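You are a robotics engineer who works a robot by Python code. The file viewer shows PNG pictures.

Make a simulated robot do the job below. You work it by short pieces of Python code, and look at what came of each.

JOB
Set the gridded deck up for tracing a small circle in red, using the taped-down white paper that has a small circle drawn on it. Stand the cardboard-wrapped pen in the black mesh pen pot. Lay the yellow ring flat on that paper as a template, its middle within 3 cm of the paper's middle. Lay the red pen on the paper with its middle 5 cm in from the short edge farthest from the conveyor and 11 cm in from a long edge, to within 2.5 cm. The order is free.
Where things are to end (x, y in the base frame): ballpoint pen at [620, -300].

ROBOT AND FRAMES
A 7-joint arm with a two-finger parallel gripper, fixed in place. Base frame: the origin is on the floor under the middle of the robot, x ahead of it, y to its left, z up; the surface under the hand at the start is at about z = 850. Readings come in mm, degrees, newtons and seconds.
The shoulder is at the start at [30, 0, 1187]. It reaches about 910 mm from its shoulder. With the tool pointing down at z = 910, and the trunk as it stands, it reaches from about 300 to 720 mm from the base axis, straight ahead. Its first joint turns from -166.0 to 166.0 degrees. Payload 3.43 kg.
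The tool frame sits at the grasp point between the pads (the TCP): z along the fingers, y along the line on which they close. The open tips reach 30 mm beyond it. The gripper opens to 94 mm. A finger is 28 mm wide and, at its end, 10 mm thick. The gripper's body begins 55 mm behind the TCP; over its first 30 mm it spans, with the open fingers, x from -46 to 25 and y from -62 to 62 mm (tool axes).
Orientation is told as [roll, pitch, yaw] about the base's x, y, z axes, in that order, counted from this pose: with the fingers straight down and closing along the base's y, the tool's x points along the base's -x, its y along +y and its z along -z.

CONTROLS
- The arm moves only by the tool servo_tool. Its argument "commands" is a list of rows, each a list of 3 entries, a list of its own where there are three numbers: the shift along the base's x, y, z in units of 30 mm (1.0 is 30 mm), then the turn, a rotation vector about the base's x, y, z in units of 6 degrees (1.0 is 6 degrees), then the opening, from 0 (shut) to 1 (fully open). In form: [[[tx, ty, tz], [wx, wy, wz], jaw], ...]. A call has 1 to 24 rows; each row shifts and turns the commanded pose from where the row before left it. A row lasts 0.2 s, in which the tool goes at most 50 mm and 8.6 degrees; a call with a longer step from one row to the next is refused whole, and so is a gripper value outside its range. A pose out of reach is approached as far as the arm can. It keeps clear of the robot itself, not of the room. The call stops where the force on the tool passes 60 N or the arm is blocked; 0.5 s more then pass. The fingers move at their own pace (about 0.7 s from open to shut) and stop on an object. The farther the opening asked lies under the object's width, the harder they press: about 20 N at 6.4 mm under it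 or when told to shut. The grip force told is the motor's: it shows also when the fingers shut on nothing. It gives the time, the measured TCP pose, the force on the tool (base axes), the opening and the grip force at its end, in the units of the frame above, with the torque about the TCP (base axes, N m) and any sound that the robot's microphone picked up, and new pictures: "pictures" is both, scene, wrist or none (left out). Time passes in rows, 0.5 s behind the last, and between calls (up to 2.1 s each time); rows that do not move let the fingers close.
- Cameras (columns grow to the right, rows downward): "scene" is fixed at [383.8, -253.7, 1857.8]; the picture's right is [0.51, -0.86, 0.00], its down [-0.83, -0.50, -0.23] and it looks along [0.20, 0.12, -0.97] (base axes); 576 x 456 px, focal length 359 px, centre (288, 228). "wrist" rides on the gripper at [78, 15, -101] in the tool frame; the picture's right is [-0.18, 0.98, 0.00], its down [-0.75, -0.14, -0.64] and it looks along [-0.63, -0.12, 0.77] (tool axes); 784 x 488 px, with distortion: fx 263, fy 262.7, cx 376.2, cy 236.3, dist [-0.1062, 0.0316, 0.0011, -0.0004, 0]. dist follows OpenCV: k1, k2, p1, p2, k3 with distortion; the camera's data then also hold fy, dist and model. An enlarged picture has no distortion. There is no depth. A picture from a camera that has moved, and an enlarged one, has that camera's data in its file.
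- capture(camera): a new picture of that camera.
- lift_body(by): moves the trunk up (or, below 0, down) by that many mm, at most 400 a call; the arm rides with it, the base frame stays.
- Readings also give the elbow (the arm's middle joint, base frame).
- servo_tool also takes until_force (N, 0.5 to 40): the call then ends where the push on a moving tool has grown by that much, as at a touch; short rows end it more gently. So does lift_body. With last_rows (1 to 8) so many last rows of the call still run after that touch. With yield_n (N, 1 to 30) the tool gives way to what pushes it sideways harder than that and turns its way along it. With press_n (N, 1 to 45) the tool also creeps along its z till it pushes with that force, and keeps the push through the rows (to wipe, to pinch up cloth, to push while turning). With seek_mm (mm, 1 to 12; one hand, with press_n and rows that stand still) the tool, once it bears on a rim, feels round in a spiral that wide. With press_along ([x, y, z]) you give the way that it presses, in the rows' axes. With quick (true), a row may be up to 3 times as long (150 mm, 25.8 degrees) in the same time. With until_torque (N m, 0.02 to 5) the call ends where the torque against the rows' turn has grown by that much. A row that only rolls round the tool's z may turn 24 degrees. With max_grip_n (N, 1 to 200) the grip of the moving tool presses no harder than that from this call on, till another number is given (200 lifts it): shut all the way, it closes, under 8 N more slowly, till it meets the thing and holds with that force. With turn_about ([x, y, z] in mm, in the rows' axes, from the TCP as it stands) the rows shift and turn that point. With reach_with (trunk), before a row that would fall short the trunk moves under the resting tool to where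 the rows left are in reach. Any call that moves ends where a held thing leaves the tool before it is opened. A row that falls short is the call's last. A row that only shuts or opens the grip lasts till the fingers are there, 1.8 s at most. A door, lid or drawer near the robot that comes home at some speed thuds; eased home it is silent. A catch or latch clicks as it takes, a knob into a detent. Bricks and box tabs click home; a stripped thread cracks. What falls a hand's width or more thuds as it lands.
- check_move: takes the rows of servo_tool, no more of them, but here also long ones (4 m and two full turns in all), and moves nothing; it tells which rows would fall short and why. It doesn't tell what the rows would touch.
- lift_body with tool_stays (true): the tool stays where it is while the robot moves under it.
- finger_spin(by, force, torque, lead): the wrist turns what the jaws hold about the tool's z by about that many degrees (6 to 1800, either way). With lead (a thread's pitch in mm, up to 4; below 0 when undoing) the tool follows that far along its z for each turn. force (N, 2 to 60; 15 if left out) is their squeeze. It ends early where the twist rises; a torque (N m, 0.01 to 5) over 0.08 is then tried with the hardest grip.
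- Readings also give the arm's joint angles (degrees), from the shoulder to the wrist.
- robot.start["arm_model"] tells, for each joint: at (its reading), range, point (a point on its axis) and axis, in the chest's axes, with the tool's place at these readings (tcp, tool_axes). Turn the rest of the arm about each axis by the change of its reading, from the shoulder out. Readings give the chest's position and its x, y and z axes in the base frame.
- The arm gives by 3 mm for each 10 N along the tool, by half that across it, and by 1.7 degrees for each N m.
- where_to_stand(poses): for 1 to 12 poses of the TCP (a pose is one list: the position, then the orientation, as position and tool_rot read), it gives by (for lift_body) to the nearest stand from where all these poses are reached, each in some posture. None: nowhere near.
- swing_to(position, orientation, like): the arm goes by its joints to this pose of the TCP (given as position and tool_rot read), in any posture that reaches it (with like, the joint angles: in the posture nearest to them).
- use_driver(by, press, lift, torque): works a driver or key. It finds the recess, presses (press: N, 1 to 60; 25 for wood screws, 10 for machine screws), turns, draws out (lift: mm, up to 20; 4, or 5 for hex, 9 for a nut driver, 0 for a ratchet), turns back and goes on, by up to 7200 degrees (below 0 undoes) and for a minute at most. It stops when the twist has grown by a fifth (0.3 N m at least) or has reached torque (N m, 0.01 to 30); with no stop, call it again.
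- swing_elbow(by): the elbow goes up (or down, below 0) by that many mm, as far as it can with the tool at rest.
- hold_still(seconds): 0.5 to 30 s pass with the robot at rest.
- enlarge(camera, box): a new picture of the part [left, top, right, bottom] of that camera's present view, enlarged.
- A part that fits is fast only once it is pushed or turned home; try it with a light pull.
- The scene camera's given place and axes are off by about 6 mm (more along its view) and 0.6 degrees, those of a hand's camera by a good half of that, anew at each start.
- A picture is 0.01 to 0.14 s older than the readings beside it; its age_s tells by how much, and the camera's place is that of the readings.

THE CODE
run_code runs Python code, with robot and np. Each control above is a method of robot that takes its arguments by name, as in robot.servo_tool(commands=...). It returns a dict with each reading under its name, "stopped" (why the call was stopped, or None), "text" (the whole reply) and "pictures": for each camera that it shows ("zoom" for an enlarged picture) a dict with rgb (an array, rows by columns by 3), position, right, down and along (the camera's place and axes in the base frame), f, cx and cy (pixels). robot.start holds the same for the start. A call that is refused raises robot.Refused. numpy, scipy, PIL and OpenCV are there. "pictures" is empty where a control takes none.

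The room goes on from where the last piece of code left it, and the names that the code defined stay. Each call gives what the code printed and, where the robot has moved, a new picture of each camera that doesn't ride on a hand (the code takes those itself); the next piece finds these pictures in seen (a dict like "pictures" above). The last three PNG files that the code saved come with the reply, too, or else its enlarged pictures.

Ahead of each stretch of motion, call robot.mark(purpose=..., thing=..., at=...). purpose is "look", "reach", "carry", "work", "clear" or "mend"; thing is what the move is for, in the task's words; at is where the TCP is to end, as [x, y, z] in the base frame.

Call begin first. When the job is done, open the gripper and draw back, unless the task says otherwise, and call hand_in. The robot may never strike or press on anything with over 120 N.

Request:
begin()

```text
The code runs in /workdir/runs/start0.
t: 0.0
position: [292.7, -270.6, 1106.1]
tool_rot: [-0.1, 0.0, 0.0]
ft_force: [0.4, 0.4, 0.8]
torque: [0.02, 0.0, 0.03]
finger_gap: 94.3
finger_force: 0.0
joint angles: [37.3, 13.5, -9.4, 123.8, 3.2, 42.9, -48.8]
elbow: [122.8, -73.7, 1531.4]
trunk travel left (down, up): [-196.0, 394.0]
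chest position: [0.5, 0.5, 1187.6]
chest axes: [[1.0, -0.0002, -0.0001], [0.0002, 1.0, 0.0001], [0.0001, -0.0001, 1.0]]
at 0 s; pictures: scene
```

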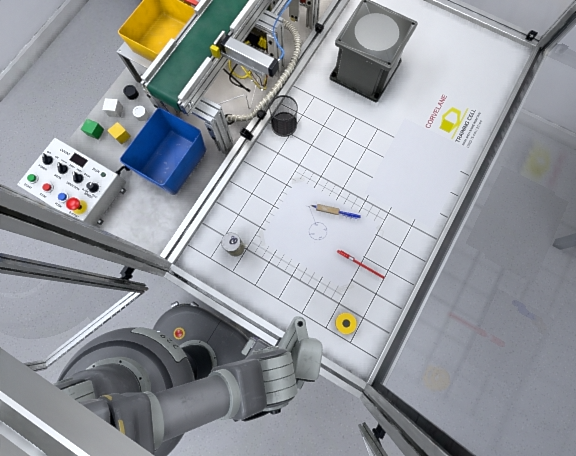

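```python
from PIL import Image
print({k:(v if k not in('pictures',) else '...') for k,v in robot.start.items()})
def save(p,name): Image.fromarray(np.asarray(p['rgb']).astype(np.uint8)).save(name)
def info(p): return {k:v for k,v in p.items() if k!='rgb'}
z1=robot.enlarge(camera='scene',box=[200,150,420,350])['pictures']['zoom']; print(info(z1), z1['rgb'].shape); save(z1,'z1.png')
z2=robot.enlarge(camera='scene',box=[240,70,340,160])['pictures']['zoom']; save(z2,'z2.png')
w0=robot.capture(camera='wrist')['pictures']['wrist']; print(info(w0)); save(w0,'w0.png')
```

```text
{'stopped': None, 'text': 't: 0.0\nposition: [292.7, -270.6, 1106.1]\ntool_rot: [-0.1, 0.0, 0.0]\nft_force: [0.4, 0.4, 0.8]\ntorque: [0.02, 0.0, 0.03]\nfinger_gap: 94.3\nfinger_force: 0.0\njoint angles: [37.3, 13.5, -9.4, 123.8, 3.2, 42.9, -48.8]\nelbow: [122.8, -73.7, 1531.4]\ntrunk travel left (down, up): [-196.0, 394.0]\nchest position: [0.5, 0.5, 1187.6]\nchest axes: [[1.0, -0.0002, -0.0001], [0.0002, 1.0, 0.0001], [0.0001, -0.0001, 1.0]]', 't': 0.0, 'position': [292.7, -270.6, 1106.1], 'tool_rot': [-0.1, 0.0, 0.0], 'ft_force': [0.4, 0.4, 0.8], 'torque': [0.02, 0.0, 0.03], 'finger_gap': 94.3, 'finger_force': 0.0, 'joint angles': [37.3, 13.5, -9.4, 123.8, 3.2, 42.9, -48.8], 'elbow': [122.8, -73.7, 1531.4], 'trunk travel left (down, up)': [-196.0, 394.0], 'chest position': [0.5, 0.5, 1187.6], 'chest axes': [[1.0, -0.0002, -0.0001], [0.0002, 1.0, 0.0001], [0.0001, -0.0001, 1.0]], 'pictures': '...', 'arm_model': {'at': [37.32, 13.48, -9.44, 123.8, 3.22, 42.94, -48.85], 'range': [[-164.0, 164.0], [-84.0, 118.0], [-147.0, 147.0], [2.0, 147.0], [-164.0, 164.0], [-115.0, 115.0], [-172.0, 172.0]], 'point': [[29.9, 0.1, -165.4], [29.8, 0.1, 0.2], [50.1, -15.3, 106.4], [122.1, -78.0, 345.6], [190.0, -152.4,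 292.5], [292.4, -269.6, 125.2], [292.4, -269.6, 55.2]], 'axis': [[0.0001, -0.0001, -1.0], [0.6062, 0.7953, 0.0], [0.1852, -0.1412, 0.9725], [0.7248, 0.6879, -0.0382], [0.4484, -0.5131, -0.7319], [0.753, 0.658, 0.0], [0.0002, -0.0002, -1.0]], 'slides': [False, False, False, False, False, False, False], 'tcp': [292.5, -269.7, -79.8], 'tool_axes': [[-1.0, 0.0001, -0.0002], [0.0001, 1.0, -0.0002], [0.0002, -0.0002, -1.0]]}}
{'position': array([ 383.8, -253.7, 1857.8]), 'right': array([ 0.5144, -0.8575,  0.    ]), 'down': array([-0.8343, -0.5005, -0.2314]), 'along': array([ 0.1984,  0.119 , -0.9729]), 'f': 818.1, 'cx': 237.8, 'cy': 177.8, 'age_s': 0.045} (456, 576, 3)
{'position': array([ 215. , -255.4, 1207.3]), 'right': array([ 1.834e-01,  9.831e-01, -7.000e-04]), 'down': array([ 0.7535, -0.1401,  0.6423]), 'along': array([ 0.6313, -0.1183, -0.7665]), 'f': 263.0, 'cx': 376.2, 'cy': 236.3, 'fy': 262.7, 'dist': array([-0.1062,  0.0316,  0.0011, -0.0004,  0.    ]), 'model': 'radial', 'age_s': 0.026}
at 0 s; pictures: z1.png, z2.png, w0.png
```

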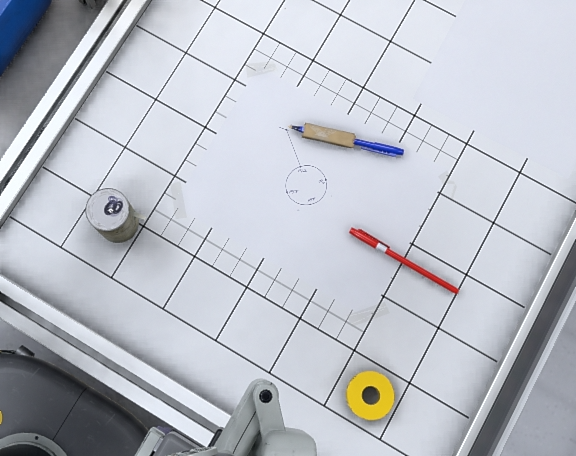

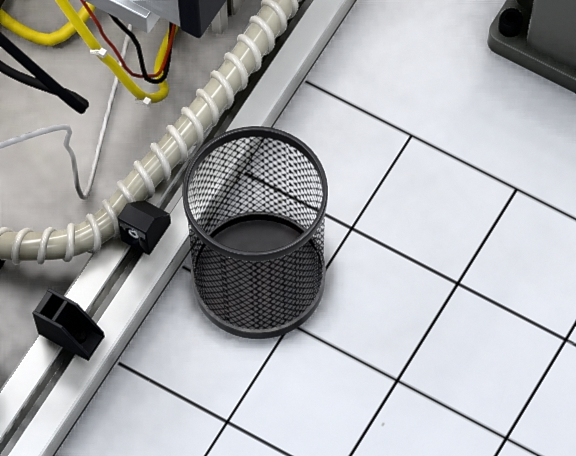

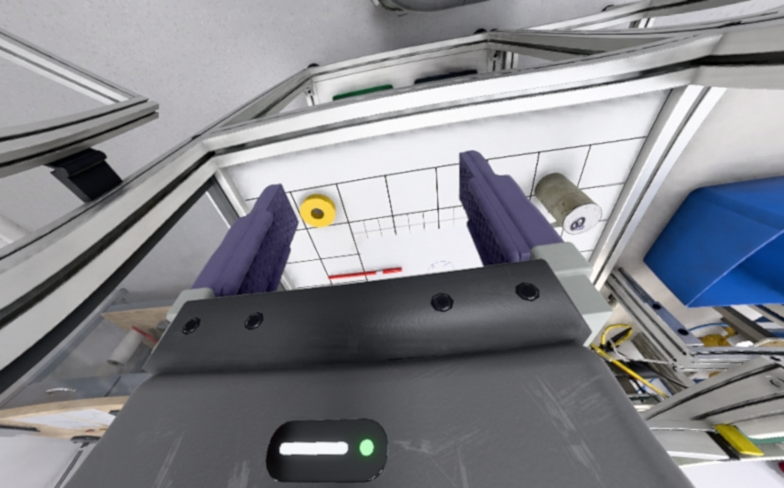

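```python
import cv2
sc=robot.capture(camera='scene')['pictures']['scene']
def ray(p,u,v):
    if 'dist' in p and p['dist'] is not None:
        K=np.array([[p['f'],0,p['cx']],[0,p.get('fy',p['f']),p['cy']],[0,0,1]])
        x,y=cv2.undistortPointsIter(np.array([[[u,v]]],float),K,np.array(p['dist'],float),None,None,(cv2.TERM_CRITERIA_COUNT|cv2.TERM_CRITERIA_EPS,100,1e-9))[0,0]
    else:
        x=(u-p['cx'])/p['f']; y=(v-p['cy'])/p.get('fy',p['f'])
    d=np.array(p['along'])+x*np.array(p['right'])+y*np.array(p['down'])
    return np.array(p['position'],float), d/np.linalg.norm(d)
def bp(p,u,v,z=850):
    o,d=ray(p,u,v); return o+d*(z-o[2])/d[2]
def proj(p,P):
    P=np.asarray(P,float); q=P-np.array(p['position'])
    zz=q@np.array(p['along']); x=q@np.array(p['right'])/zz; y=q@np.array(p['down'])/zz
    if 'dist' in p and p['dist'] is not None:
        k1,k2,p1,p2,k3=p['dist']; r2=x*x+y*y; s=1+k1*r2+k2*r2*r2+k3*r2**3
        x,y=x*s+2*p1*x*y+p2*(r2+2*x*x), y*s+p1*(r2+2*y*y)+2*p2*x*y
    return np.stack([p['cx']+p['f']*x,p['cy']+p.get('fy',p['f'])*y],-1)
def topdown(p,xr,yr,z=850,s=2,grid=50):
    # picture up = +x, left = +y
    xs=np.arange(xr[1],xr[0],-1/s); ys=np.arange(yr[1],yr[0],-1/s)
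    X,Y=np.meshgrid(xs,ys,indexing='ij'); P=np.stack([X,Y,np.full_like(X,z)],-1)
    uv=proj(p,P).astype(np.float32)
    im=cv2.remap(np.ascontiguousarray(p['rgb']).astype(np.uint8),uv[...,0],uv[...,1],cv2.INTER_CUBIC)
    if grid:
        for x in range(int(np.ceil(xr[0]/grid)*grid),int(xr[1]),grid):
            r=int((xr[1]-x)*s); cv2.line(im,(0,r),(12,r),(255,0,0),1); cv2.putText(im,str(x),(14,r+4),0,0.4,(255,0,0),1)
        for y in range(int(np.ceil(yr[0]/grid)*grid),int(yr[1]),grid):
            c=int((yr[1]-y)*s); cv2.line(im,(c,0),(c,12),(255,0,0),1); cv2.putText(im,str(y),(c-14,24),0,0.4,(255,0,0),1)
    return im
Image.fromarray(topdown(z1,(350,850),(-520,80),s=2)).save('td.png')
zb=robot.enlarge(camera='scene',box=[290,175,386,251])['pictures']['zoom']; save(zb,'zb.png')
zr=robot.enlarge(camera='scene',box=[310,235,406,345])['pictures']['zoom']; save(zr,'zr.png')
print(info(zb),info(zr))
```

```text
{'position': array([ 383.8, -253.7, 1857.8]), 'right': array([ 0.5144, -0.8575,  0.    ]), 'down': array([-0.8343, -0.5005, -0.2314]), 'along': array([ 0.1984,  0.119 , -0.9729]), 'f': 2153.0, 'cx': -12.0, 'cy': 318.0, 'age_s': 0.045} {'position': array([ 383.8, -253.7, 1857.8]), 'right': array([ 0.5144, -0.8575,  0.    ]), 'down': array([-0.8343, -0.5005, -0.2314]), 'along': array([ 0.1984,  0.119 , -0.9729]), 'f': 1487.5, 'cx': -2.2, 'cy': -29.0, 'age_s': 0.045}
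at 0 s; pictures: td.png, zb.png, zr.png
```

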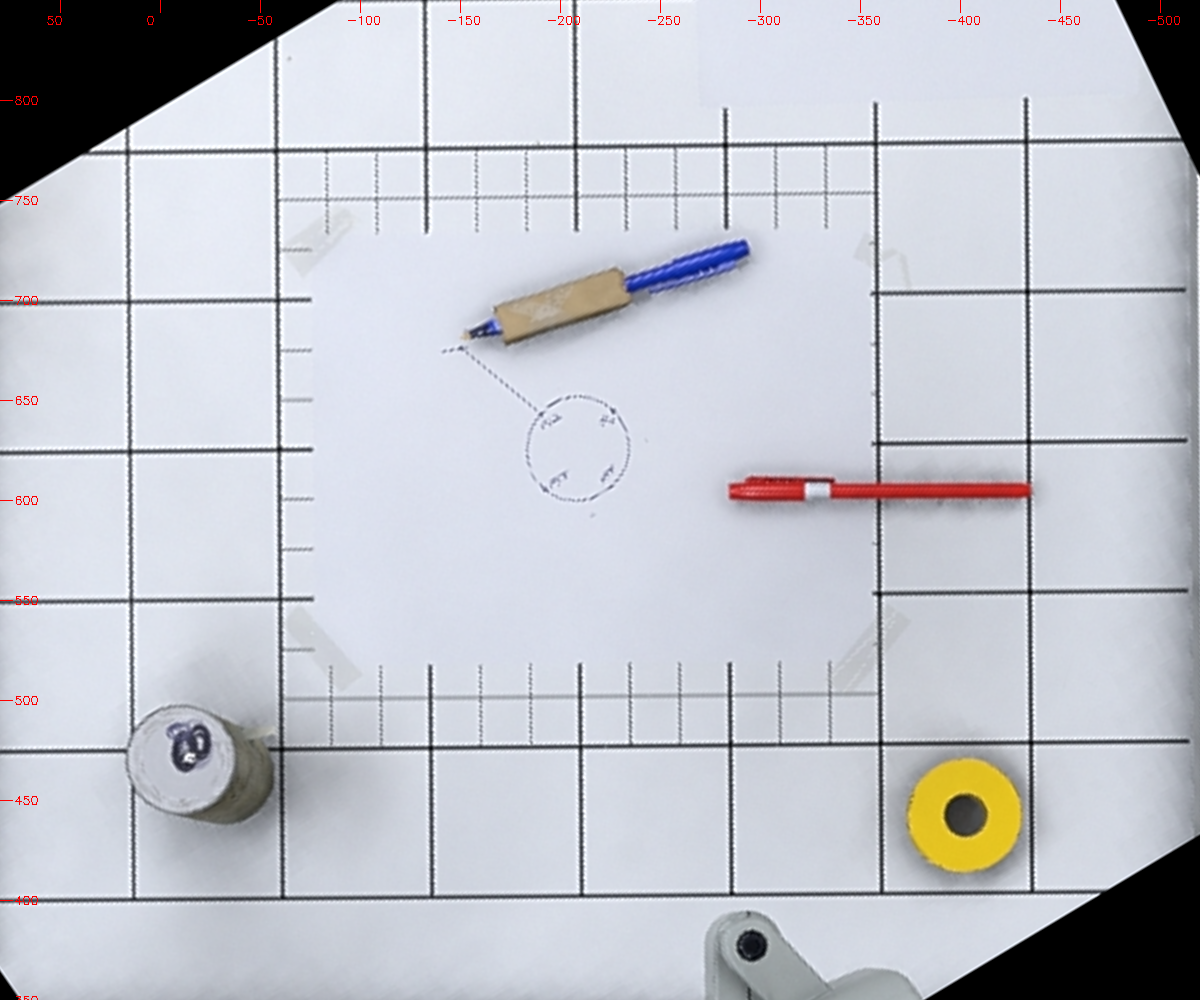

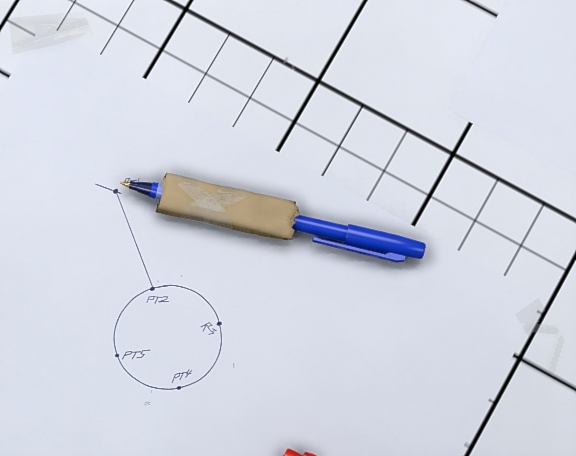

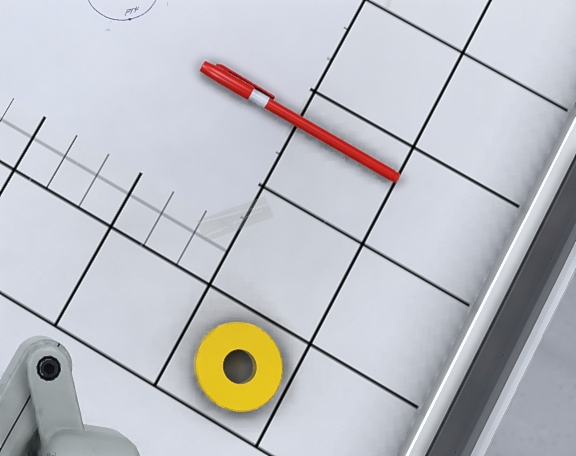

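```python
Image.fromarray(topdown(sc,(100,1400),(-700,600),s=0.8,grid=100)).save('td.png')
za=robot.enlarge(camera='scene',box=[0,150,330,456])['pictures']['zoom']; 
zc=robot.enlarge(camera='scene',box=[270,150,576,456])['pictures']['zoom']
zd=robot.enlarge(camera='scene',box=[120,0,420,230])['pictures']['zoom']
ze=robot.enlarge(camera='scene',box=[300,0,576,230])['pictures']['zoom']
Image.fromarray(np.vstack([np.hstack([zd['rgb'],ze['rgb']]),np.hstack([za['rgb'],zc['rgb']])]).astype(np.uint8)).save('big.png')
for z in (850,930,940,950,960):
    print(z,[bp(z2,u,v,z).round(1) for u,v in [(183,193),(328,193),(256,127),(256,260)]])
print([bp(z2,u,v,850).round(1) for u,v in [(192,275),(325,275),(259,338)]])
```

```text
850 [array([890.6, 118.8, 850. ]), array([936.7,  41.8, 850. ]), array([953.2, 103.8, 850. ]), array([874.5,  56.3, 850. ])]
930 [array([850.3,  89.2, 930. ]), array([892.8,  18.4, 930. ]), array([908. ,  75.4, 930. ]), array([835.6,  31.7, 930. ])]
940 [array([845.3,  85.5, 940. ]), array([887.3,  15.4, 940. ]), array([902.4,  71.9, 940. ]), array([830.7,  28.6, 940. ])]
950 [array([840.3,  81.8, 950. ]), array([881.9,  12.5, 950. ]), array([896.7,  68.4, 950. ]), array([825.8,  25.6, 950. ])]
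960 [array([835.2,  78.1, 960. ]), array([876.4,   9.6, 960. ]), array([891.1,  64.8, 960. ]), array([821. ,  22.5, 960. ])]
[array([845.7,  84.6, 850. ]), array([887.5,  14.9, 850. ]), array([830.7,  27.7, 850. ])]
at 0 s; pictures: td.png, big.png
```

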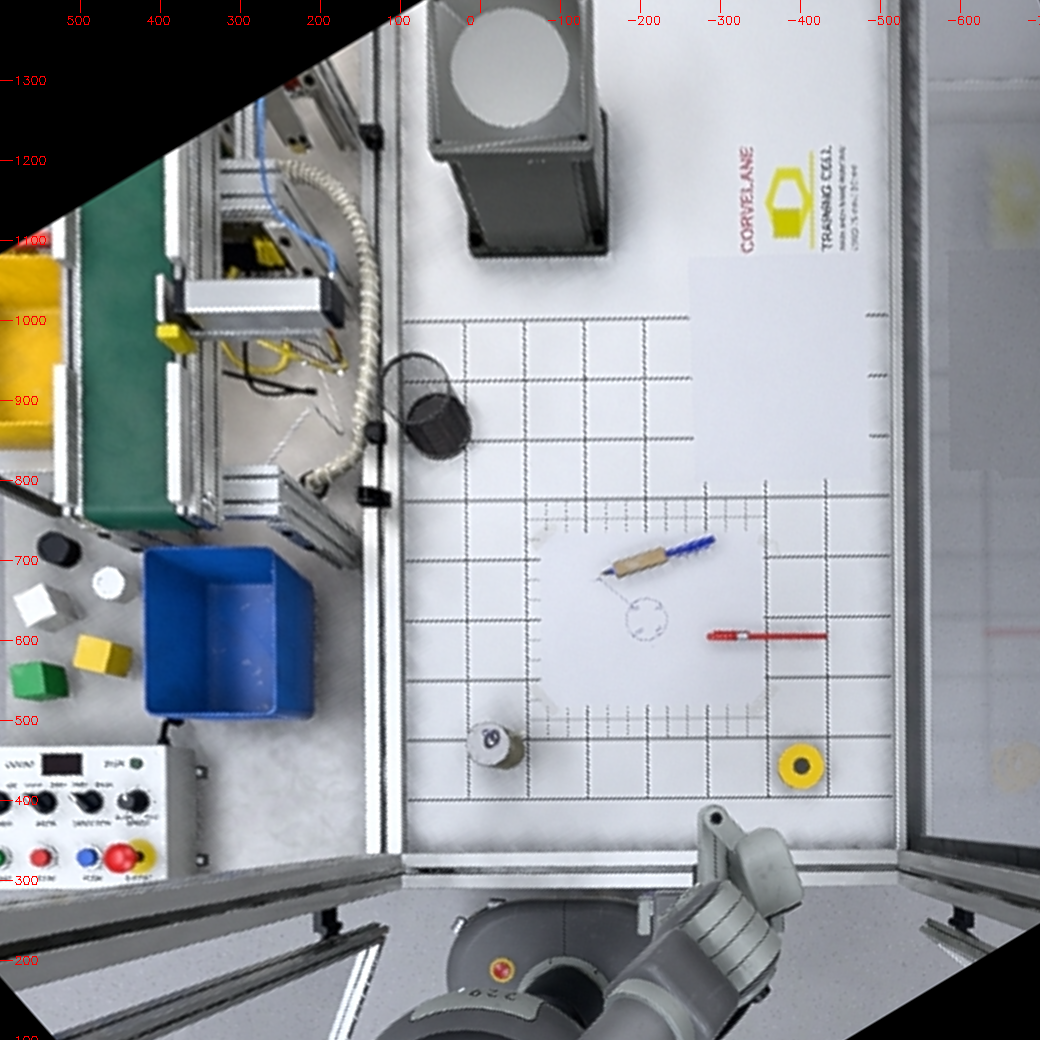

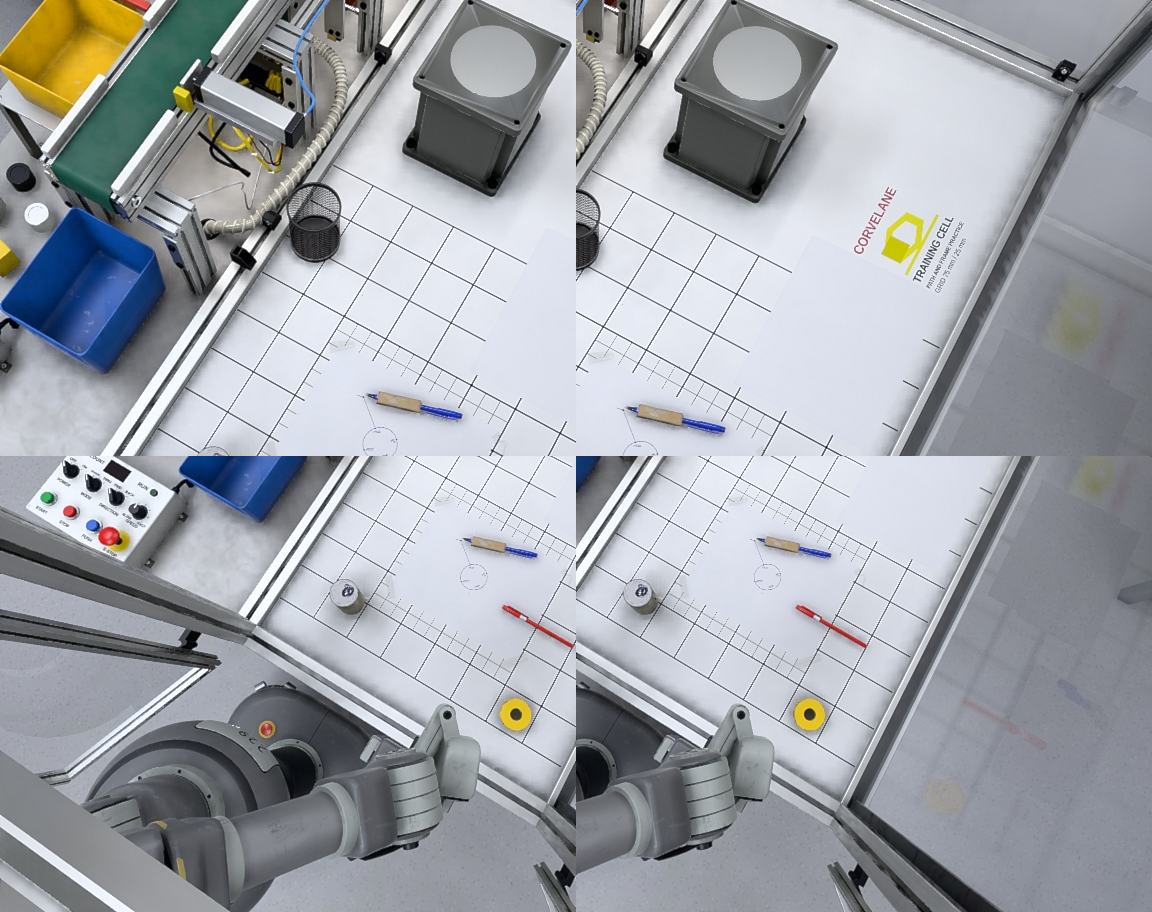

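```python
from scipy.spatial.transform import Rotation as Rot, Slerp
from scipy.optimize import least_squares
am=robot.start['arm_model']
def fk(q,chest=(0.5,0.5,1187.6)):
    R=np.eye(3); t=np.zeros(3); pts=[]
    for i in range(7):
        p=np.array(am['point'][i]); a=np.array(am['axis'][i]); a=a/np.linalg.norm(a)
        pts.append(R@p+t)
        Ri=Rot.from_rotvec(a*np.radians(q[i]-am['at'][i])).as_matrix()
        t=t+R@(p-Ri@p); R=R@Ri
    return R@np.array(am['tcp'])+t+chest, R@np.array(am['tool_axes']).T, np.array(pts)+chest
p,R,pts=fk([0,0,0,0,0,0,0]); print(p.round(1),R.round(2),pts.round(1),sep='\n')
for j4 in (2,10,20,30,40,50,60):
    p,R,pts=fk([0,0,0,j4,0,0,0]); print(j4,np.linalg.norm(pts[5]-pts[1]).round(1))
for u,v in [(0,348),(135,455)]:
    o,d=ray(sc,u,v)
    for X in (335,): print((o+d*(X-o[0])/d[0]).round(1))
zp=robot.enlarge(camera='scene',box=[100,220,220,315])['pictures']['zoom']; save(zp,'zp.png')
zh=robot.enlarge(camera='scene',box=[200,300,400,456])['pictures']['zoom']; save(zh,'zh.png')
zw=robot.enlarge(camera='wrist',box=[160,100,640,330])['pictures']['zoom']; save(zw,'zw.png'); print(info(zw),zw['rgb'].shape)
```

```text
[3.0100e+01 6.0000e-01 2.0928e+03]
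[[ 1. -0. -0.]
 [ 0.  1.  0.]
 [ 0. -0.  1.]]
[[3.0400e+01 6.0000e-01 1.0222e+03]
 [3.0300e+01 6.0000e-01 1.1878e+03]
 [3.0400e+01 6.0000e-01 1.2970e+03]
 [6.7800e+01 6.0000e-01 1.5518e+03]
 [3.0200e+01 6.0000e-01 1.6593e+03]
 [3.0200e+01 6.0000e-01 1.8878e+03]
 [3.0200e+01 6.0000e-01 1.9578e+03]]
2 701.2
10 703.9
20 702.4
30 695.6
40 683.5
50 666.2
60 643.9
[ 335.  -190.4 1753.9]
[ 335.  -238.8 1758.3]
{'position': array([ 215. , -255.4, 1207.3]), 'right': array([ 1.834e-01,  9.831e-01, -7.000e-04]), 'down': array([ 0.7535, -0.1401,  0.6423]), 'along': array([ 0.6313, -0.1183, -0.7665]), 'f': 392.7, 'cx': 350.5, 'cy': 280.2, 'age_s': 0.026} (488, 784, 3)
at 0 s; pictures: zp.png, zh.png, zw.png
```

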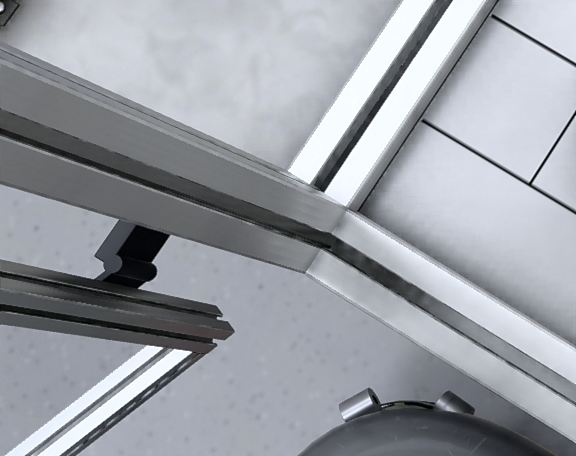

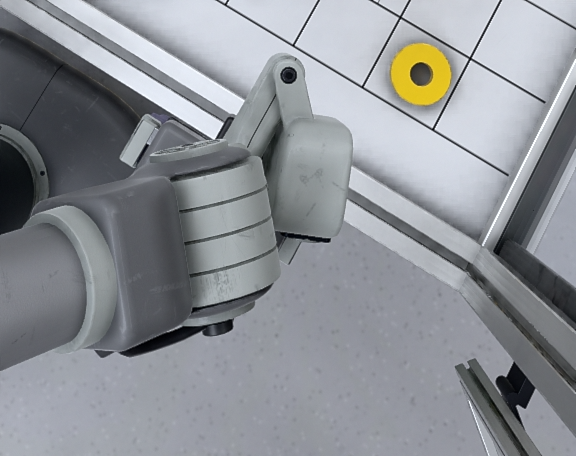

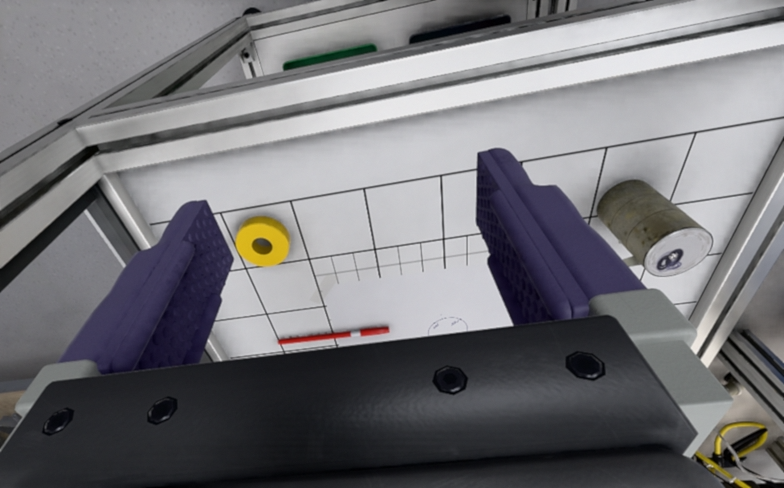

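```python
R0=np.diag([-1.,1,-1])
def Rof(rpy): return Rot.from_euler('xyz',rpy,degrees=True).as_matrix()@R0
def rpyof(R): return Rot.from_matrix(R@R0.T).as_euler('xyz',degrees=True)
def gridP(g,i,j):
    c,s=np.cos(np.radians(g[3])),np.sin(np.radians(g[3]))
    return np.array([g[0]+75*(c*i-s*j),g[1]+75*(s*i+c*j),g[2]])
def patch(p,P,h=20,s=3):
    a=np.arange(-h*s,h*s+1)/s
    X,Y=np.meshgrid(P[0]+a,P[1]+a,indexing='ij'); Q=np.stack([X,Y,np.full_like(X,P[2])],-1)
    q=Q-p['position']; zz=q@p['along']
    if (zz<0.45*np.linalg.norm(q,axis=-1)).any(): return None,a
    uv=proj(p,Q).astype(np.float32); H,W=p['rgb'].shape[:2]
    if uv.min()<1 or uv[...,0].max()>W-2 or uv[...,1].max()>H-2: return None,a
    return cv2.remap(np.ascontiguousarray(p['rgb']).astype(np.float32),uv[...,0],uv[...,1],cv2.INTER_LINEAR),a
def detect(p,g,h=20):
    out=[]
    for i in range(-3,6):
        for j in range(-3,4):
            if -2<i<2 and -2<=j<2: continue
            P=gridP(g,i,j); im,a=patch(p,P,h)
            if im is None: continue
            gr=im.mean(-1); bg=np.median(gr)
            if bg<120 or (gr<0.7*bg).mean()>0.25 or (np.ptp(im,axis=-1)>50).mean()>0.01: continue
            r=[]
            for ax in (1,0):
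                pr=np.median(gr,axis=ax); pr=np.median(pr)-pr; k=pr.argmax()
                if pr[k]<25 or k<8 or k>len(a)-9: break
                w=np.clip(pr-0.4*pr[k],0,None); w[np.abs(a-a[k])>4]=0; r.append((w*a).sum()/w.sum())
            if len(r)==2: out.append((i,j,proj(p,P+[r[0],r[1],0])))
    return out
def corr(p,e):
    B=np.stack([p['right'],p['down'],p['along']],1); U,_,Vt=np.linalg.svd(B); B=U@Vt
    q=dict(p); q['position']=np.array(p['position'])+B@e[:3]
    B2=B@Rot.from_rotvec(np.radians(e[3:6])).as_matrix()
    q['right'],q['down'],q['along']=B2.T; return q
g0=np.array([627,-209,850,0.5])
obs=[('s',z1,detect(z1,g0)),('s',zd,detect(zd,g0)),('w',zw,detect(zw,g0,24))]
print([len(o[2]) for o in obs])
def solve(obs,extra=None):
    def res(x):
        g=x[:4]; r=[(g[2]-850)/3]
        r+=list(x[4:10]/[4,4,7,.4,.4,.4])+list(x[10:16]/[2.2,2.2,3.5,.22,.22,.22])
        for k,p,ds in obs:
            q=corr(p,x[4:10] if k=='s' else x[10:16])
            for i,j,uv in ds: r+=list((proj(q,gridP(g,i,j))-uv)/0.7)
        if extra: r+=list(extra(x))
        return np.array(r)
    s=least_squares(res,np.r_[g0,np.zeros(12)],loss='soft_l1',f_scale=2)
    C=np.linalg.inv(s.jac.T@s.jac)
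    print('fit',s.x.round(2),'sd',np.sqrt(np.diag(C))[:4].round(2),'rms px',(0.7*s.fun[13:].std()).round(2),'max',(0.7*np.abs(s.fun[13:]).max()).round(2))
    return s.x
X=solve(obs)
for i,j,uv in obs[2][2]: print(i,j,(bp(zw,*uv)-gridP(g0,i,j)).round(1))
```

```text
[26, 22, 7]
fit [ 6.2074e+02 -2.0125e+02  8.5089e+02  1.1000e-01 -2.2900e+00  2.7700e+00
 -3.0800e+00  1.3000e-01 -4.1000e-01  4.7000e-01  6.0000e-02  4.5000e-01
  3.1400e+00 -1.2000e-01 -3.0000e-02 -1.5000e-01] sd [2.76 2.6  2.2  0.24] rms px 0.1 max 0.24
-3 -1 [-8.3 10.   0. ]
-3 0 [-7.6 10.7  0. ]
-3 2 [-6.1 12.3  0. ]
-3 3 [-5.4 13.1  0. ]
-2 -1 [-8.2  9.4  0. ]
-2 0 [-7.4  9.9  0. ]
-1 -3 [-9.5  8.   0. ]
at 0 s; pictures: none, as the robot has not moved
```

```python
np.set_printoptions(suppress=True,linewidth=160)
S=lambda p:corr(p,X[4:10]); W=lambda p:corr(p,X[10:16])
zb2=robot.enlarge(camera='scene',box=[300,185,370,240])['pictures']['zoom']
Image.fromarray(topdown(S(zb2),(650,750),(-310,-120),z=859,s=6,grid=10)).save('a.png')
Image.fromarray(topdown(S(z1),(380,780),(-520,-20),z=851,s=2.4,grid=50)).save('b.png')
zwr=robot.enlarge(camera='wrist',box=[285,185,355,235])['pictures']['zoom']
zsr=robot.enlarge(camera='scene',box=[322,304,370,342])['pictures']['zoom']
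im=np.zeros((488,784+576,3),np.uint8); im[:,:784]=zwr['rgb']; im[:456,784:]=zsr['rgb']; Image.fromarray(im).save('c.png')
for z in (930,940,950):
    P=np.array([bp(S(z2),u,v,z) for u,v in [(183,193),(328,193),(256,127),(256,260)]]); print(z,P.mean(0).round(1),np.linalg.norm(P[0]-P[1]).round(1))
P=np.array([bp(S(z2),u,v,851) for u,v in [(192,275),(325,275),(259,338)]]); print(P,P[:2].mean(0))
print('post',[bp(S(zp),u,v,875).round(0) for u,v in [(344,207),(307,271),(289,172)]])
print('post R',[bp(S(zh),u,v,875).round(0) for u,v in [(482,247),(460,289)]])
```

```text
930 [869.2  60.2 930. ] 83.0
940 [864.   56.8 940. ] 82.1
950 [858.7  53.5 950. ] 81.2
[[842.67402389  91.81915242 851.        ]
 [883.86130322  21.36066041 851.        ]
 [827.03570058  34.67366017 851.        ]] [863.26766356  56.58990641 851.        ]
post [array([330., 101., 875.]), array([289.,  98., 875.]), array([330., 140., 875.])]
post R [array([ 331., -508.,  875.]), array([ 290., -507.,  875.])]
at 0 s; pictures: a.png, b.png, c.png
```

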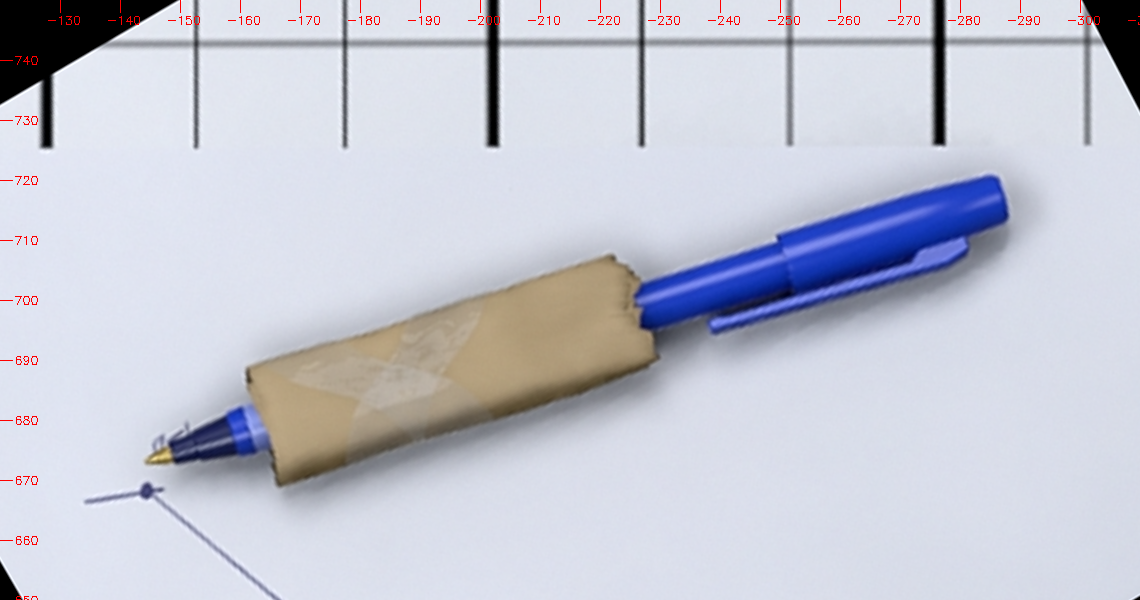

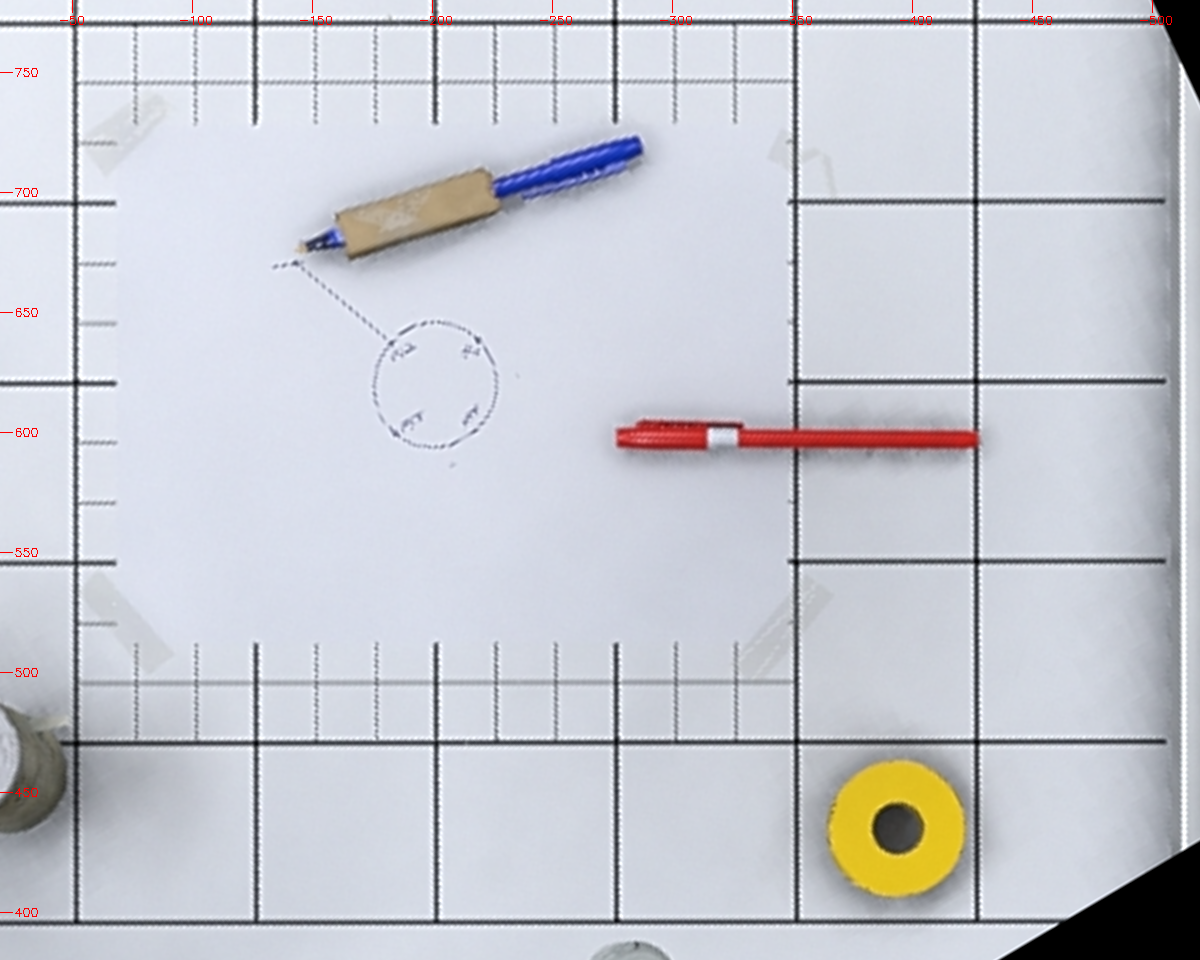

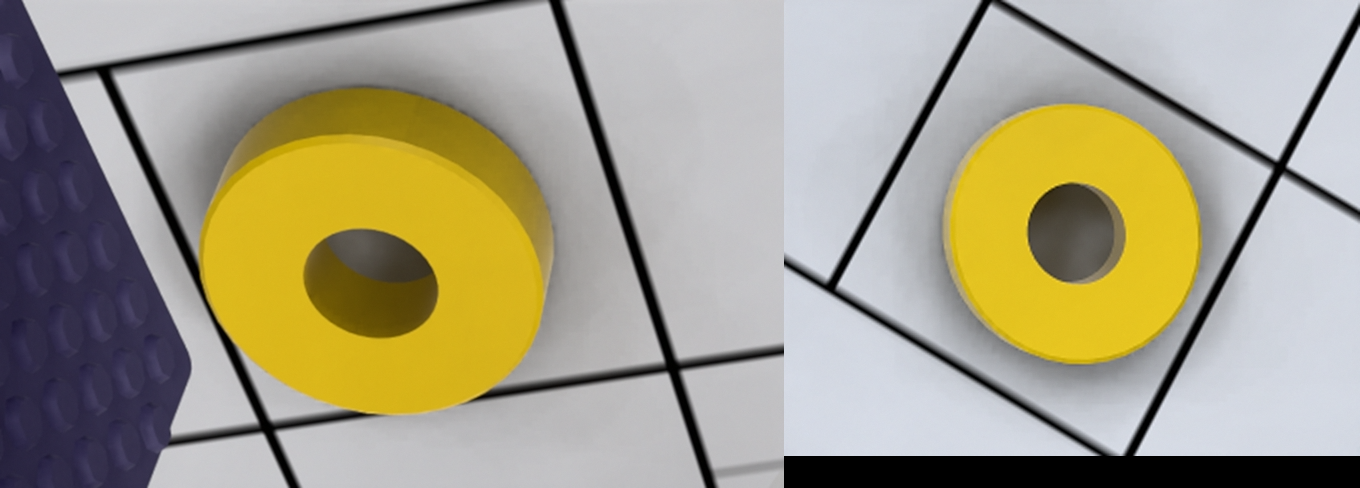

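```python
def tri(*rs):
    A=sum(np.eye(3)-np.outer(d,d) for o,d in rs); b=sum((np.eye(3)-np.outer(d,d))@o for o,d in rs)
    P=np.linalg.solve(A,b); return P,[round(float(np.linalg.norm(np.cross(P-o,d))),2) for o,d in rs]
print('ring',tri(ray(W(zwr),371,283),ray(S(zsr),293,233)), np.linalg.norm(bp(S(zsr),167,233,871)-bp(S(zsr),416,233,871)))
cur_p=np.array(robot.start['position']); cur_R=Rof(robot.start['tool_rot'])
def toolplane(p,tp,tR,y,s=6):
    xs=np.arange(-30,30,1/s); zs=np.arange(-50,45,1/s)
    Z,Xx=np.meshgrid(zs,xs,indexing='ij'); Q=np.stack([Xx,np.full_like(Z,y),Z],-1)@tR.T+tp
    uv=proj(p,Q).astype(np.float32); im=cv2.remap(np.ascontiguousarray(p['rgb']).astype(np.uint8),uv[...,0],uv[...,1],cv2.INTER_CUBIC)
    im=(255*(im/255.)**0.6).astype(np.uint8)
    for z in range(-40,45,10): cv2.line(im,(0,(z+50)*s),(im.shape[1],(z+50)*s),(255,0,0),1); cv2.putText(im,str(z),(2,(z+50)*s-2),0,0.4,(255,0,0),1)
    for x in (-14,0,14): cv2.line(im,((x+30)*s,0),((x+30)*s,im.shape[0]),(0,255,0),1)
    return im
Image.fromarray(np.hstack([toolplane(W(zw),cur_p,cur_R,47.1),toolplane(W(zw),cur_p,cur_R,-47.1)])).save('a.png')
def frame(z,x):
    z=np.array(z,float); z/=np.linalg.norm(z); x=np.array(x,float); x=x-z*(x@z); x/=np.linalg.norm(x); return np.stack([x,np.cross(z,x),z],1)
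def longrows(p0,R0_,poses,jaw=0.5):
    rows=[]
    for p,R in poses:
        rows.append([list(map(float,(np.array(p)-p0)/30)),list(map(float,Rot.from_matrix(R@R0_.T).as_rotvec(degrees=True)/6)),jaw]); p0=np.array(p,float); R0_=R
    return rows
a=np.array([0.293,-0.956,0]); Zv=np.array([0,0,1.])
t=np.radians(20)
for sgn in (-1,1):
    Rg=frame(np.sin(t)*a-np.cos(t)*Zv,sgn*a)
    G=np.array([673,-144,859])+40*a; pg=G-24*Rg[:,2]
    az=np.radians(25); e=np.radians(22); h=np.array([np.cos(az),np.sin(az),0])
    Rf=frame(np.cos(e)*h-np.sin(e)*Zv,-sgn*Zv)
    pf=np.array([863,57,965])-24*Rf[:,2]
    print(sgn,rpyof(Rg).round(1),rpyof(Rf).round(1),pg.round(),pf.round())
    r=robot.check_move(commands=longrows(cur_p,cur_R,[(pg+[0,0,80],Rg),(pg,Rg),(pg+[0,0,80],Rg),(pf+[0,0,115],Rf),(pf,Rf)]))
    print(r)
```

```text
ring (array([ 434.37048606, -391.89323059,  867.04207509]), [0.67, 0.67]) 55.14643322414325
-1 [  0. -20. -73.] [   0.   68. -155.] [ 682. -174.  882.] [843.  48. 974.]
{'stopped': None, 'text': 'every row is in reach', 'every row is in reach': '', 'pictures': {}}
1 [  0.  20. 107.] [  0. -68.  25.] [ 682. -174.  882.] [843.  48. 974.]
{'stopped': None, 'text': 'every row is in reach', 'every row is in reach': '', 'pictures': {}}
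at 0 s; pictures: scene, a.png
```

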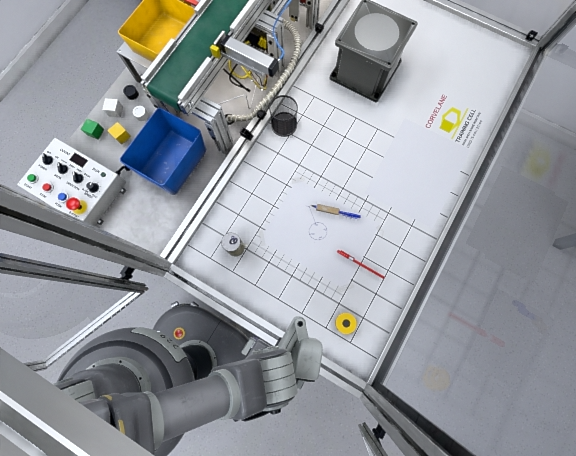

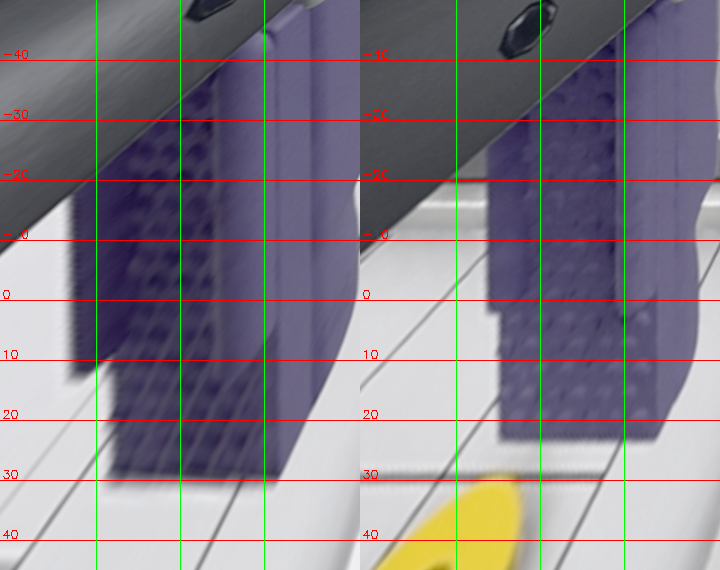

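```python
def jac(q,chest):
    p,R,_=fk(q,chest); J=np.zeros((6,7))
    for i in range(7):
        q2=np.array(q,float); q2[i]+=0.01; p2,R2,_=fk(q2,chest)
        J[:3,i]=(p2-p)/0.01; J[3:,i]=Rot.from_matrix(R2@R.T).as_rotvec()*300/0.01
    return J,p,R
def sim(q,poses,chest=(0.5,0.5,1187.6),n=20,show=2):
    q=np.array(q,float); p0,R0_,_=fk(q,chest)
    for p1,R1 in poses:
        sl=Slerp([0,1],Rot.from_matrix([R0_,R1])); mind=1e9
        for k in range(1,n+1):
            pt=p0+(np.array(p1)-p0)*k/n; Rt=sl(k/n).as_matrix()
            for it in range(3):
                J,p,R=jac(q,chest); e=np.r_[pt-p,Rot.from_matrix(Rt@R.T).as_rotvec()*300]
                q+=J.T@np.linalg.solve(J@J.T+0.01*np.eye(6),e)
            _,_,pts=fk(q,chest)
            line=np.vstack([np.linspace(pts[1],pts[3],20),np.linspace(pts[3],pts[5],20)])
            d=np.hypot(np.clip(np.abs(line[:,0]-310)-20,0,None),np.clip(100-line[:,1],0,None)).min(); mind=min(mind,d)
            if k%(n//show)==0: print(q.round(),'elbow',pts[3].round(),'wrist',pts[5].round(),'post',round(mind))
        p0=np.array(p1,float); R0_=R1
    return q
for sgn in (-1,1):
  for azd in (30,):
    t=np.radians(16)
    Rg=frame(np.sin(t)*a-np.cos(t)*Zv,sgn*a)
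    G=np.array([673,-144,859])+38*a; pg=G-26*Rg[:,2]
    az=np.radians(azd); e=np.radians(24); h=np.array([np.cos(az),np.sin(az),0])
    Rf=frame(np.cos(e)*h-np.sin(e)*Zv,-sgn*Zv)
    pf=np.array([863,57,968])+20*h-26*Rf[:,2]
    print(sgn,azd)
    sim(robot.start['joint angles'],[(pg+[0,0,80],Rg),(pg,Rg),(pg+[0,0,80],Rg),(pf+[0,0,110]-20*h,Rf),(pf,Rf)])
```

```text
-1 30
[ 13.  35. -15. 105.   8.  34.   5.] elbow [ 260.  -60. 1466.] wrist [ 470. -197. 1239.] post 163
[ -3.  67. -29.  59.  16.  51.  56.] elbow [ 379.   -2. 1297.] wrist [ 666. -119. 1161.] post 101
[ -2.  71. -29.  58.  17.  48.  56.] elbow [ 386.   -4. 1273.] wrist [ 666. -119. 1121.] post 101
[ -2.  76. -28.  55.  17.  46.  57.] elbow [ 392.   -7. 1245.] wrist [ 666. -119. 1081.] post 101
[ -2.  71. -29.  58.  17.  48.  56.] elbow [ 386.   -4. 1273.] wrist [ 666. -119. 1121.] post 103
[ -3.  67. -29.  59.  16.  51.  56.] elbow [ 379.   -2. 1297.] wrist [ 666. -119. 1161.] post 101
[  6.  66. -13.  49.  43.  54.  76.] elbow [ 374.  -43. 1305.] wrist [ 686. -127. 1206.] post 106
[11. 65. 15. 57. 82. 24. 70.] elbow [ 371.  -57. 1308.] wrist [ 680.  -49. 1172.] post 106
[11. 73. 17. 51. 84. 24. 66.] elbow [ 384.  -55. 1263.] wrist [ 689.  -44. 1117.] post 139
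[ 9. 81. 16. 42. 83. 25. 66.] elbow [ 393.  -46. 1208.] wrist [ 698.  -39. 1062.] post 132
1 30
[ 23.  36.   1. 101. -14.  42. -65.] elbow [ 256.  -95. 1460.] wrist [ 493. -190. 1238.] post 193
[  16.   65.   10.   59.  -30.   53. -101.] elbow [ 364.  -86. 1311.] wrist [ 665. -120. 1161.] post 162
[  15.   69.   10.   58.  -31.   50. -100.] elbow [ 372.  -86. 1286.] wrist [ 665. -120. 1121.] post 160
[ 15.  73.   9.  55. -31.  48. -99.] elbow [ 379.  -85. 1258.] wrist [ 665. -120. 1081.] post 159
[  15.   69.   10.   58.  -31.   50. -100.] elbow [ 372.  -86. 1286.] wrist [ 665. -120. 1121.] post 159
[  16.   65.   10.   59.  -30.   53. -101.] elbow [ 364.  -86. 1311.] wrist [ 665. -120. 1161.] post 159
[ 22.  67.  28.  49.  -4.  48. -84.] elbow [ 361. -113. 1297.] wrist [ 686. -127. 1206.] post 164
[ 25.  73.  51.  57.  17.  11. -74.] elbow [ 365. -123. 1268.] wrist [ 680.  -48. 1172.] post 164
[ 23.  81.  53.  51.  16.  11. -78.] elbow [ 376. -116. 1221.] wrist [ 689.  -43. 1117.] post 177
[ 20.  89.  56.  42.  14.  13. -82.] elbow [ 383.  -97. 1170.] wrist [ 698.  -38. 1062.] post 165
at 0 s; pictures: none, as the robot has not moved
```

```python
cmd_p=np.array(robot.start['position'],float); cmd_R=Rof(robot.start['tool_rot']); cmd_j=1.0; last=robot.start
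from math import comb
def plan(p1,R1=None,jaw=None,via=(),vmax=40,wmax=7.5,nmin=3,rot_span=(0,1),jaw_span=(0,1),p0=None,Rs=None):
    p0=cmd_p if p0 is None else p0; Rs=cmd_R if Rs is None else Rs
    R1=Rs if R1 is None else R1; jaw=cmd_j if jaw is None else jaw
    C=np.array([p0,*via,p1],float); m=len(C)-1
    u=np.linspace(0,1,801); B=sum(comb(m,k)*(u**k*(1-u)**(m-k))[:,None]*C[k] for k in range(m+1))
    rv=Rot.from_matrix(R1@Rs.T).as_rotvec(degrees=True)
    f=np.clip((u-rot_span[0])/(rot_span[1]-rot_span[0]),0,1)
    if rot_span!=(0,1): f=f*f*(3-2*f)
    cost=np.r_[0,np.cumsum(np.maximum(np.linalg.norm(np.diff(B,axis=0),axis=1)/vmax,np.diff(f)*np.linalg.norm(rv)/wmax)+1e-9)]
    n=nmin
    while True:
        k=np.arange(n); w=np.minimum(1,np.minimum(k+1,n-k)/3.0)
        if w.sum()>=cost[-1]: break
        n+=1
    uu=np.interp(np.r_[0,np.cumsum(w)]/w.sum()*cost[-1],cost,u)
    P=np.stack([np.interp(uu,u,B[:,i]) for i in range(3)],1); F=np.interp(uu,u,f)
    rows=[]
    for i in range(n):
        jj=jaw if (i+1)/n>=jaw_span[0] else cmd_j
        rows.append([list(map(float,(P[i+1]-P[i])/30)),list(map(float,rv*(F[i+1]-F[i])/6)),float(jj)])
    return rows
def run(rows,**kw):
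    global cmd_p,cmd_R,cmd_j,last
    for s in range(0,len(rows),24):
        part=rows[s:s+24]
        last=robot.servo_tool(commands=part,**kw)
        for r in part:
            cmd_p=cmd_p+30*np.array(r[0]); cmd_R=Rot.from_rotvec(6*np.array(r[1]),degrees=True).as_matrix()@cmd_R; cmd_j=r[2]
        if last['stopped']:
            cmd_p=np.array(last['position'],float); cmd_R=Rof(last['tool_rot']); break
    print(last['text']); print('cmd',cmd_p.round(1),rpyof(cmd_R).round(1),'stopped',last['stopped'])
    return last
still=lambda n,j:[[[0,0,0],[0,0,0],float(j)] for _ in range(n)]
t=np.radians(16); Rg=frame(np.sin(t)*a-np.cos(t)*Zv,-a)
tip=np.array([673,-144,851+5.5])+39*a; pg=tip-30*Rg[:,2]
pre=pg-60*Rg[:,2]
rows=plan(pre,Rg,jaw=0.5,via=[pre+[-90,0,130]]); print(len(rows),pg,robot.check_move(commands=rows)['text'])
robot.mark(purpose='reach',thing='cardboard-wrapped pen',at=pg.round().tolist())
run(rows)
w1=robot.capture(camera='wrist')['pictures']['wrist']; save(w1,'w1.png')
zw1=robot.enlarge(camera='wrist',box=[100,0,660,340])['pictures']['zoom']; save(zw1,'zw1.png')
```

```text
14 [ 682.00412785 -173.37865607  885.33808641] every row is in reach
t: 3.5
position: [676.8, -157.6, 944.1]
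tool_rot: [0.3, -16.0, -72.9]
ft_force: [1.2, 0.4, 0.1]
torque: [0.0, 0.0, 0.01]
finger_gap: 47.0
finger_force: 0.1
joint angles: [-3.5, 67.3, -26.5, 61.7, 13.4, 47.3, 58.3]
elbow: [378.9, 4.8, 1295.9]
joints allow a turn about the tool's z of: [130.0, -260.0]
trunk travel left (down, up): [-196.0, 394.0]
chest position: [0.7, 0.6, 1187.6]
chest axes: [[1.0, 0.0, -0.0003], [0.0, 1.0, 0.0], [0.0003, 0.0, 1.0]]
cmd [ 677.2 -157.6  943. ] [ -0. -16. -73.] stopped None
at 4 s; pictures: scene, w1.png, zw1.png
```

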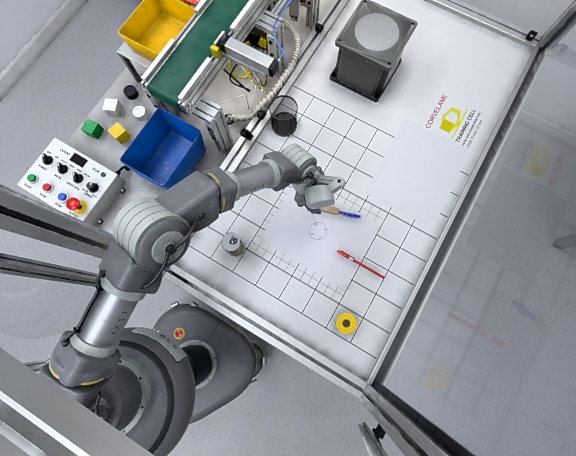

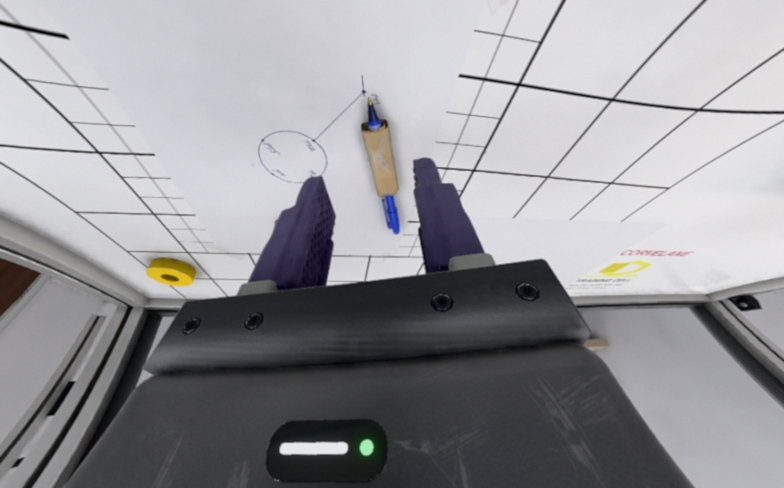

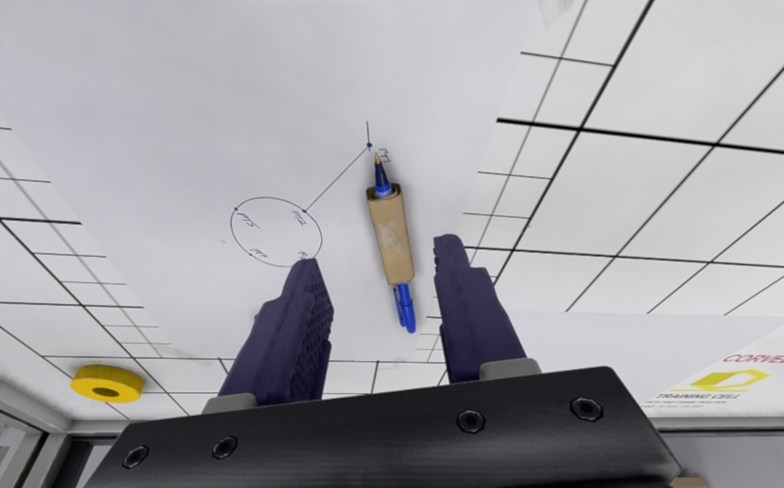

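```python
def det(p,kind,h=20):
    q=S(p) if kind=='s' else W(p); return (kind,p,detect(q,X[:4],h))
o1=det(w1,'w'); o2=det(zw1,'w'); print(len(o1[2]),len(o2[2]))
for i,j,uv in o1[2]: print(i,j,(bp(W(w1),*uv,X[2])-gridP(X[:4],i,j)).round(1))
o0=det(w0,'w'); print(len(o0[2]))
obs+= [o1,o2]
X=solve(obs)
zw1b=robot.enlarge(camera='wrist',box=[290,70,480,240])['pictures']['zoom']; save(zw1b,'zw1.png')
A=topdown(S(zb2),(650,740),(-300,-120),z=858,s=5,grid=10); B=topdown(W(zw1b),(650,740),(-300,-120),z=858,s=5,grid=10)
Image.fromarray(np.vstack([A,B])).save('a.png')
zs=robot.enlarge(camera='scene',box=[250,130,380,240])['pictures']['zoom']; save(zs,'zs.png')
```

```text
12 7
-3 -2 [1.4 4.4 0. ]
-3 -1 [1.5 4.3 0. ]
-2 -2 [0.9 4.6 0. ]
-2 -1 [1.2 4.3 0. ]
-2 0 [1.3 4.1 0. ]
2 0 [1.  3.8 0. ]
2 1 [1.2 3.7 0. ]
3 0 [1.  3.7 0. ]
3 1 [1.2 3.6 0. ]
4 0 [1.  3.7 0. ]
4 1 [1.2 3.6 0. ]
5 0 [1.  3.4 0. ]
9
fit [ 623.07 -200.11  850.36    0.23   -1.84    1.19   -1.87    0.17   -0.42    0.36    0.4     1.24    5.49   -0.2     0.12   -0.25] sd [0.91 0.76 2.01 0.16] rms px 0.1 max 0.43
at 4 s; pictures: zw1.png, a.png, zs.png
```

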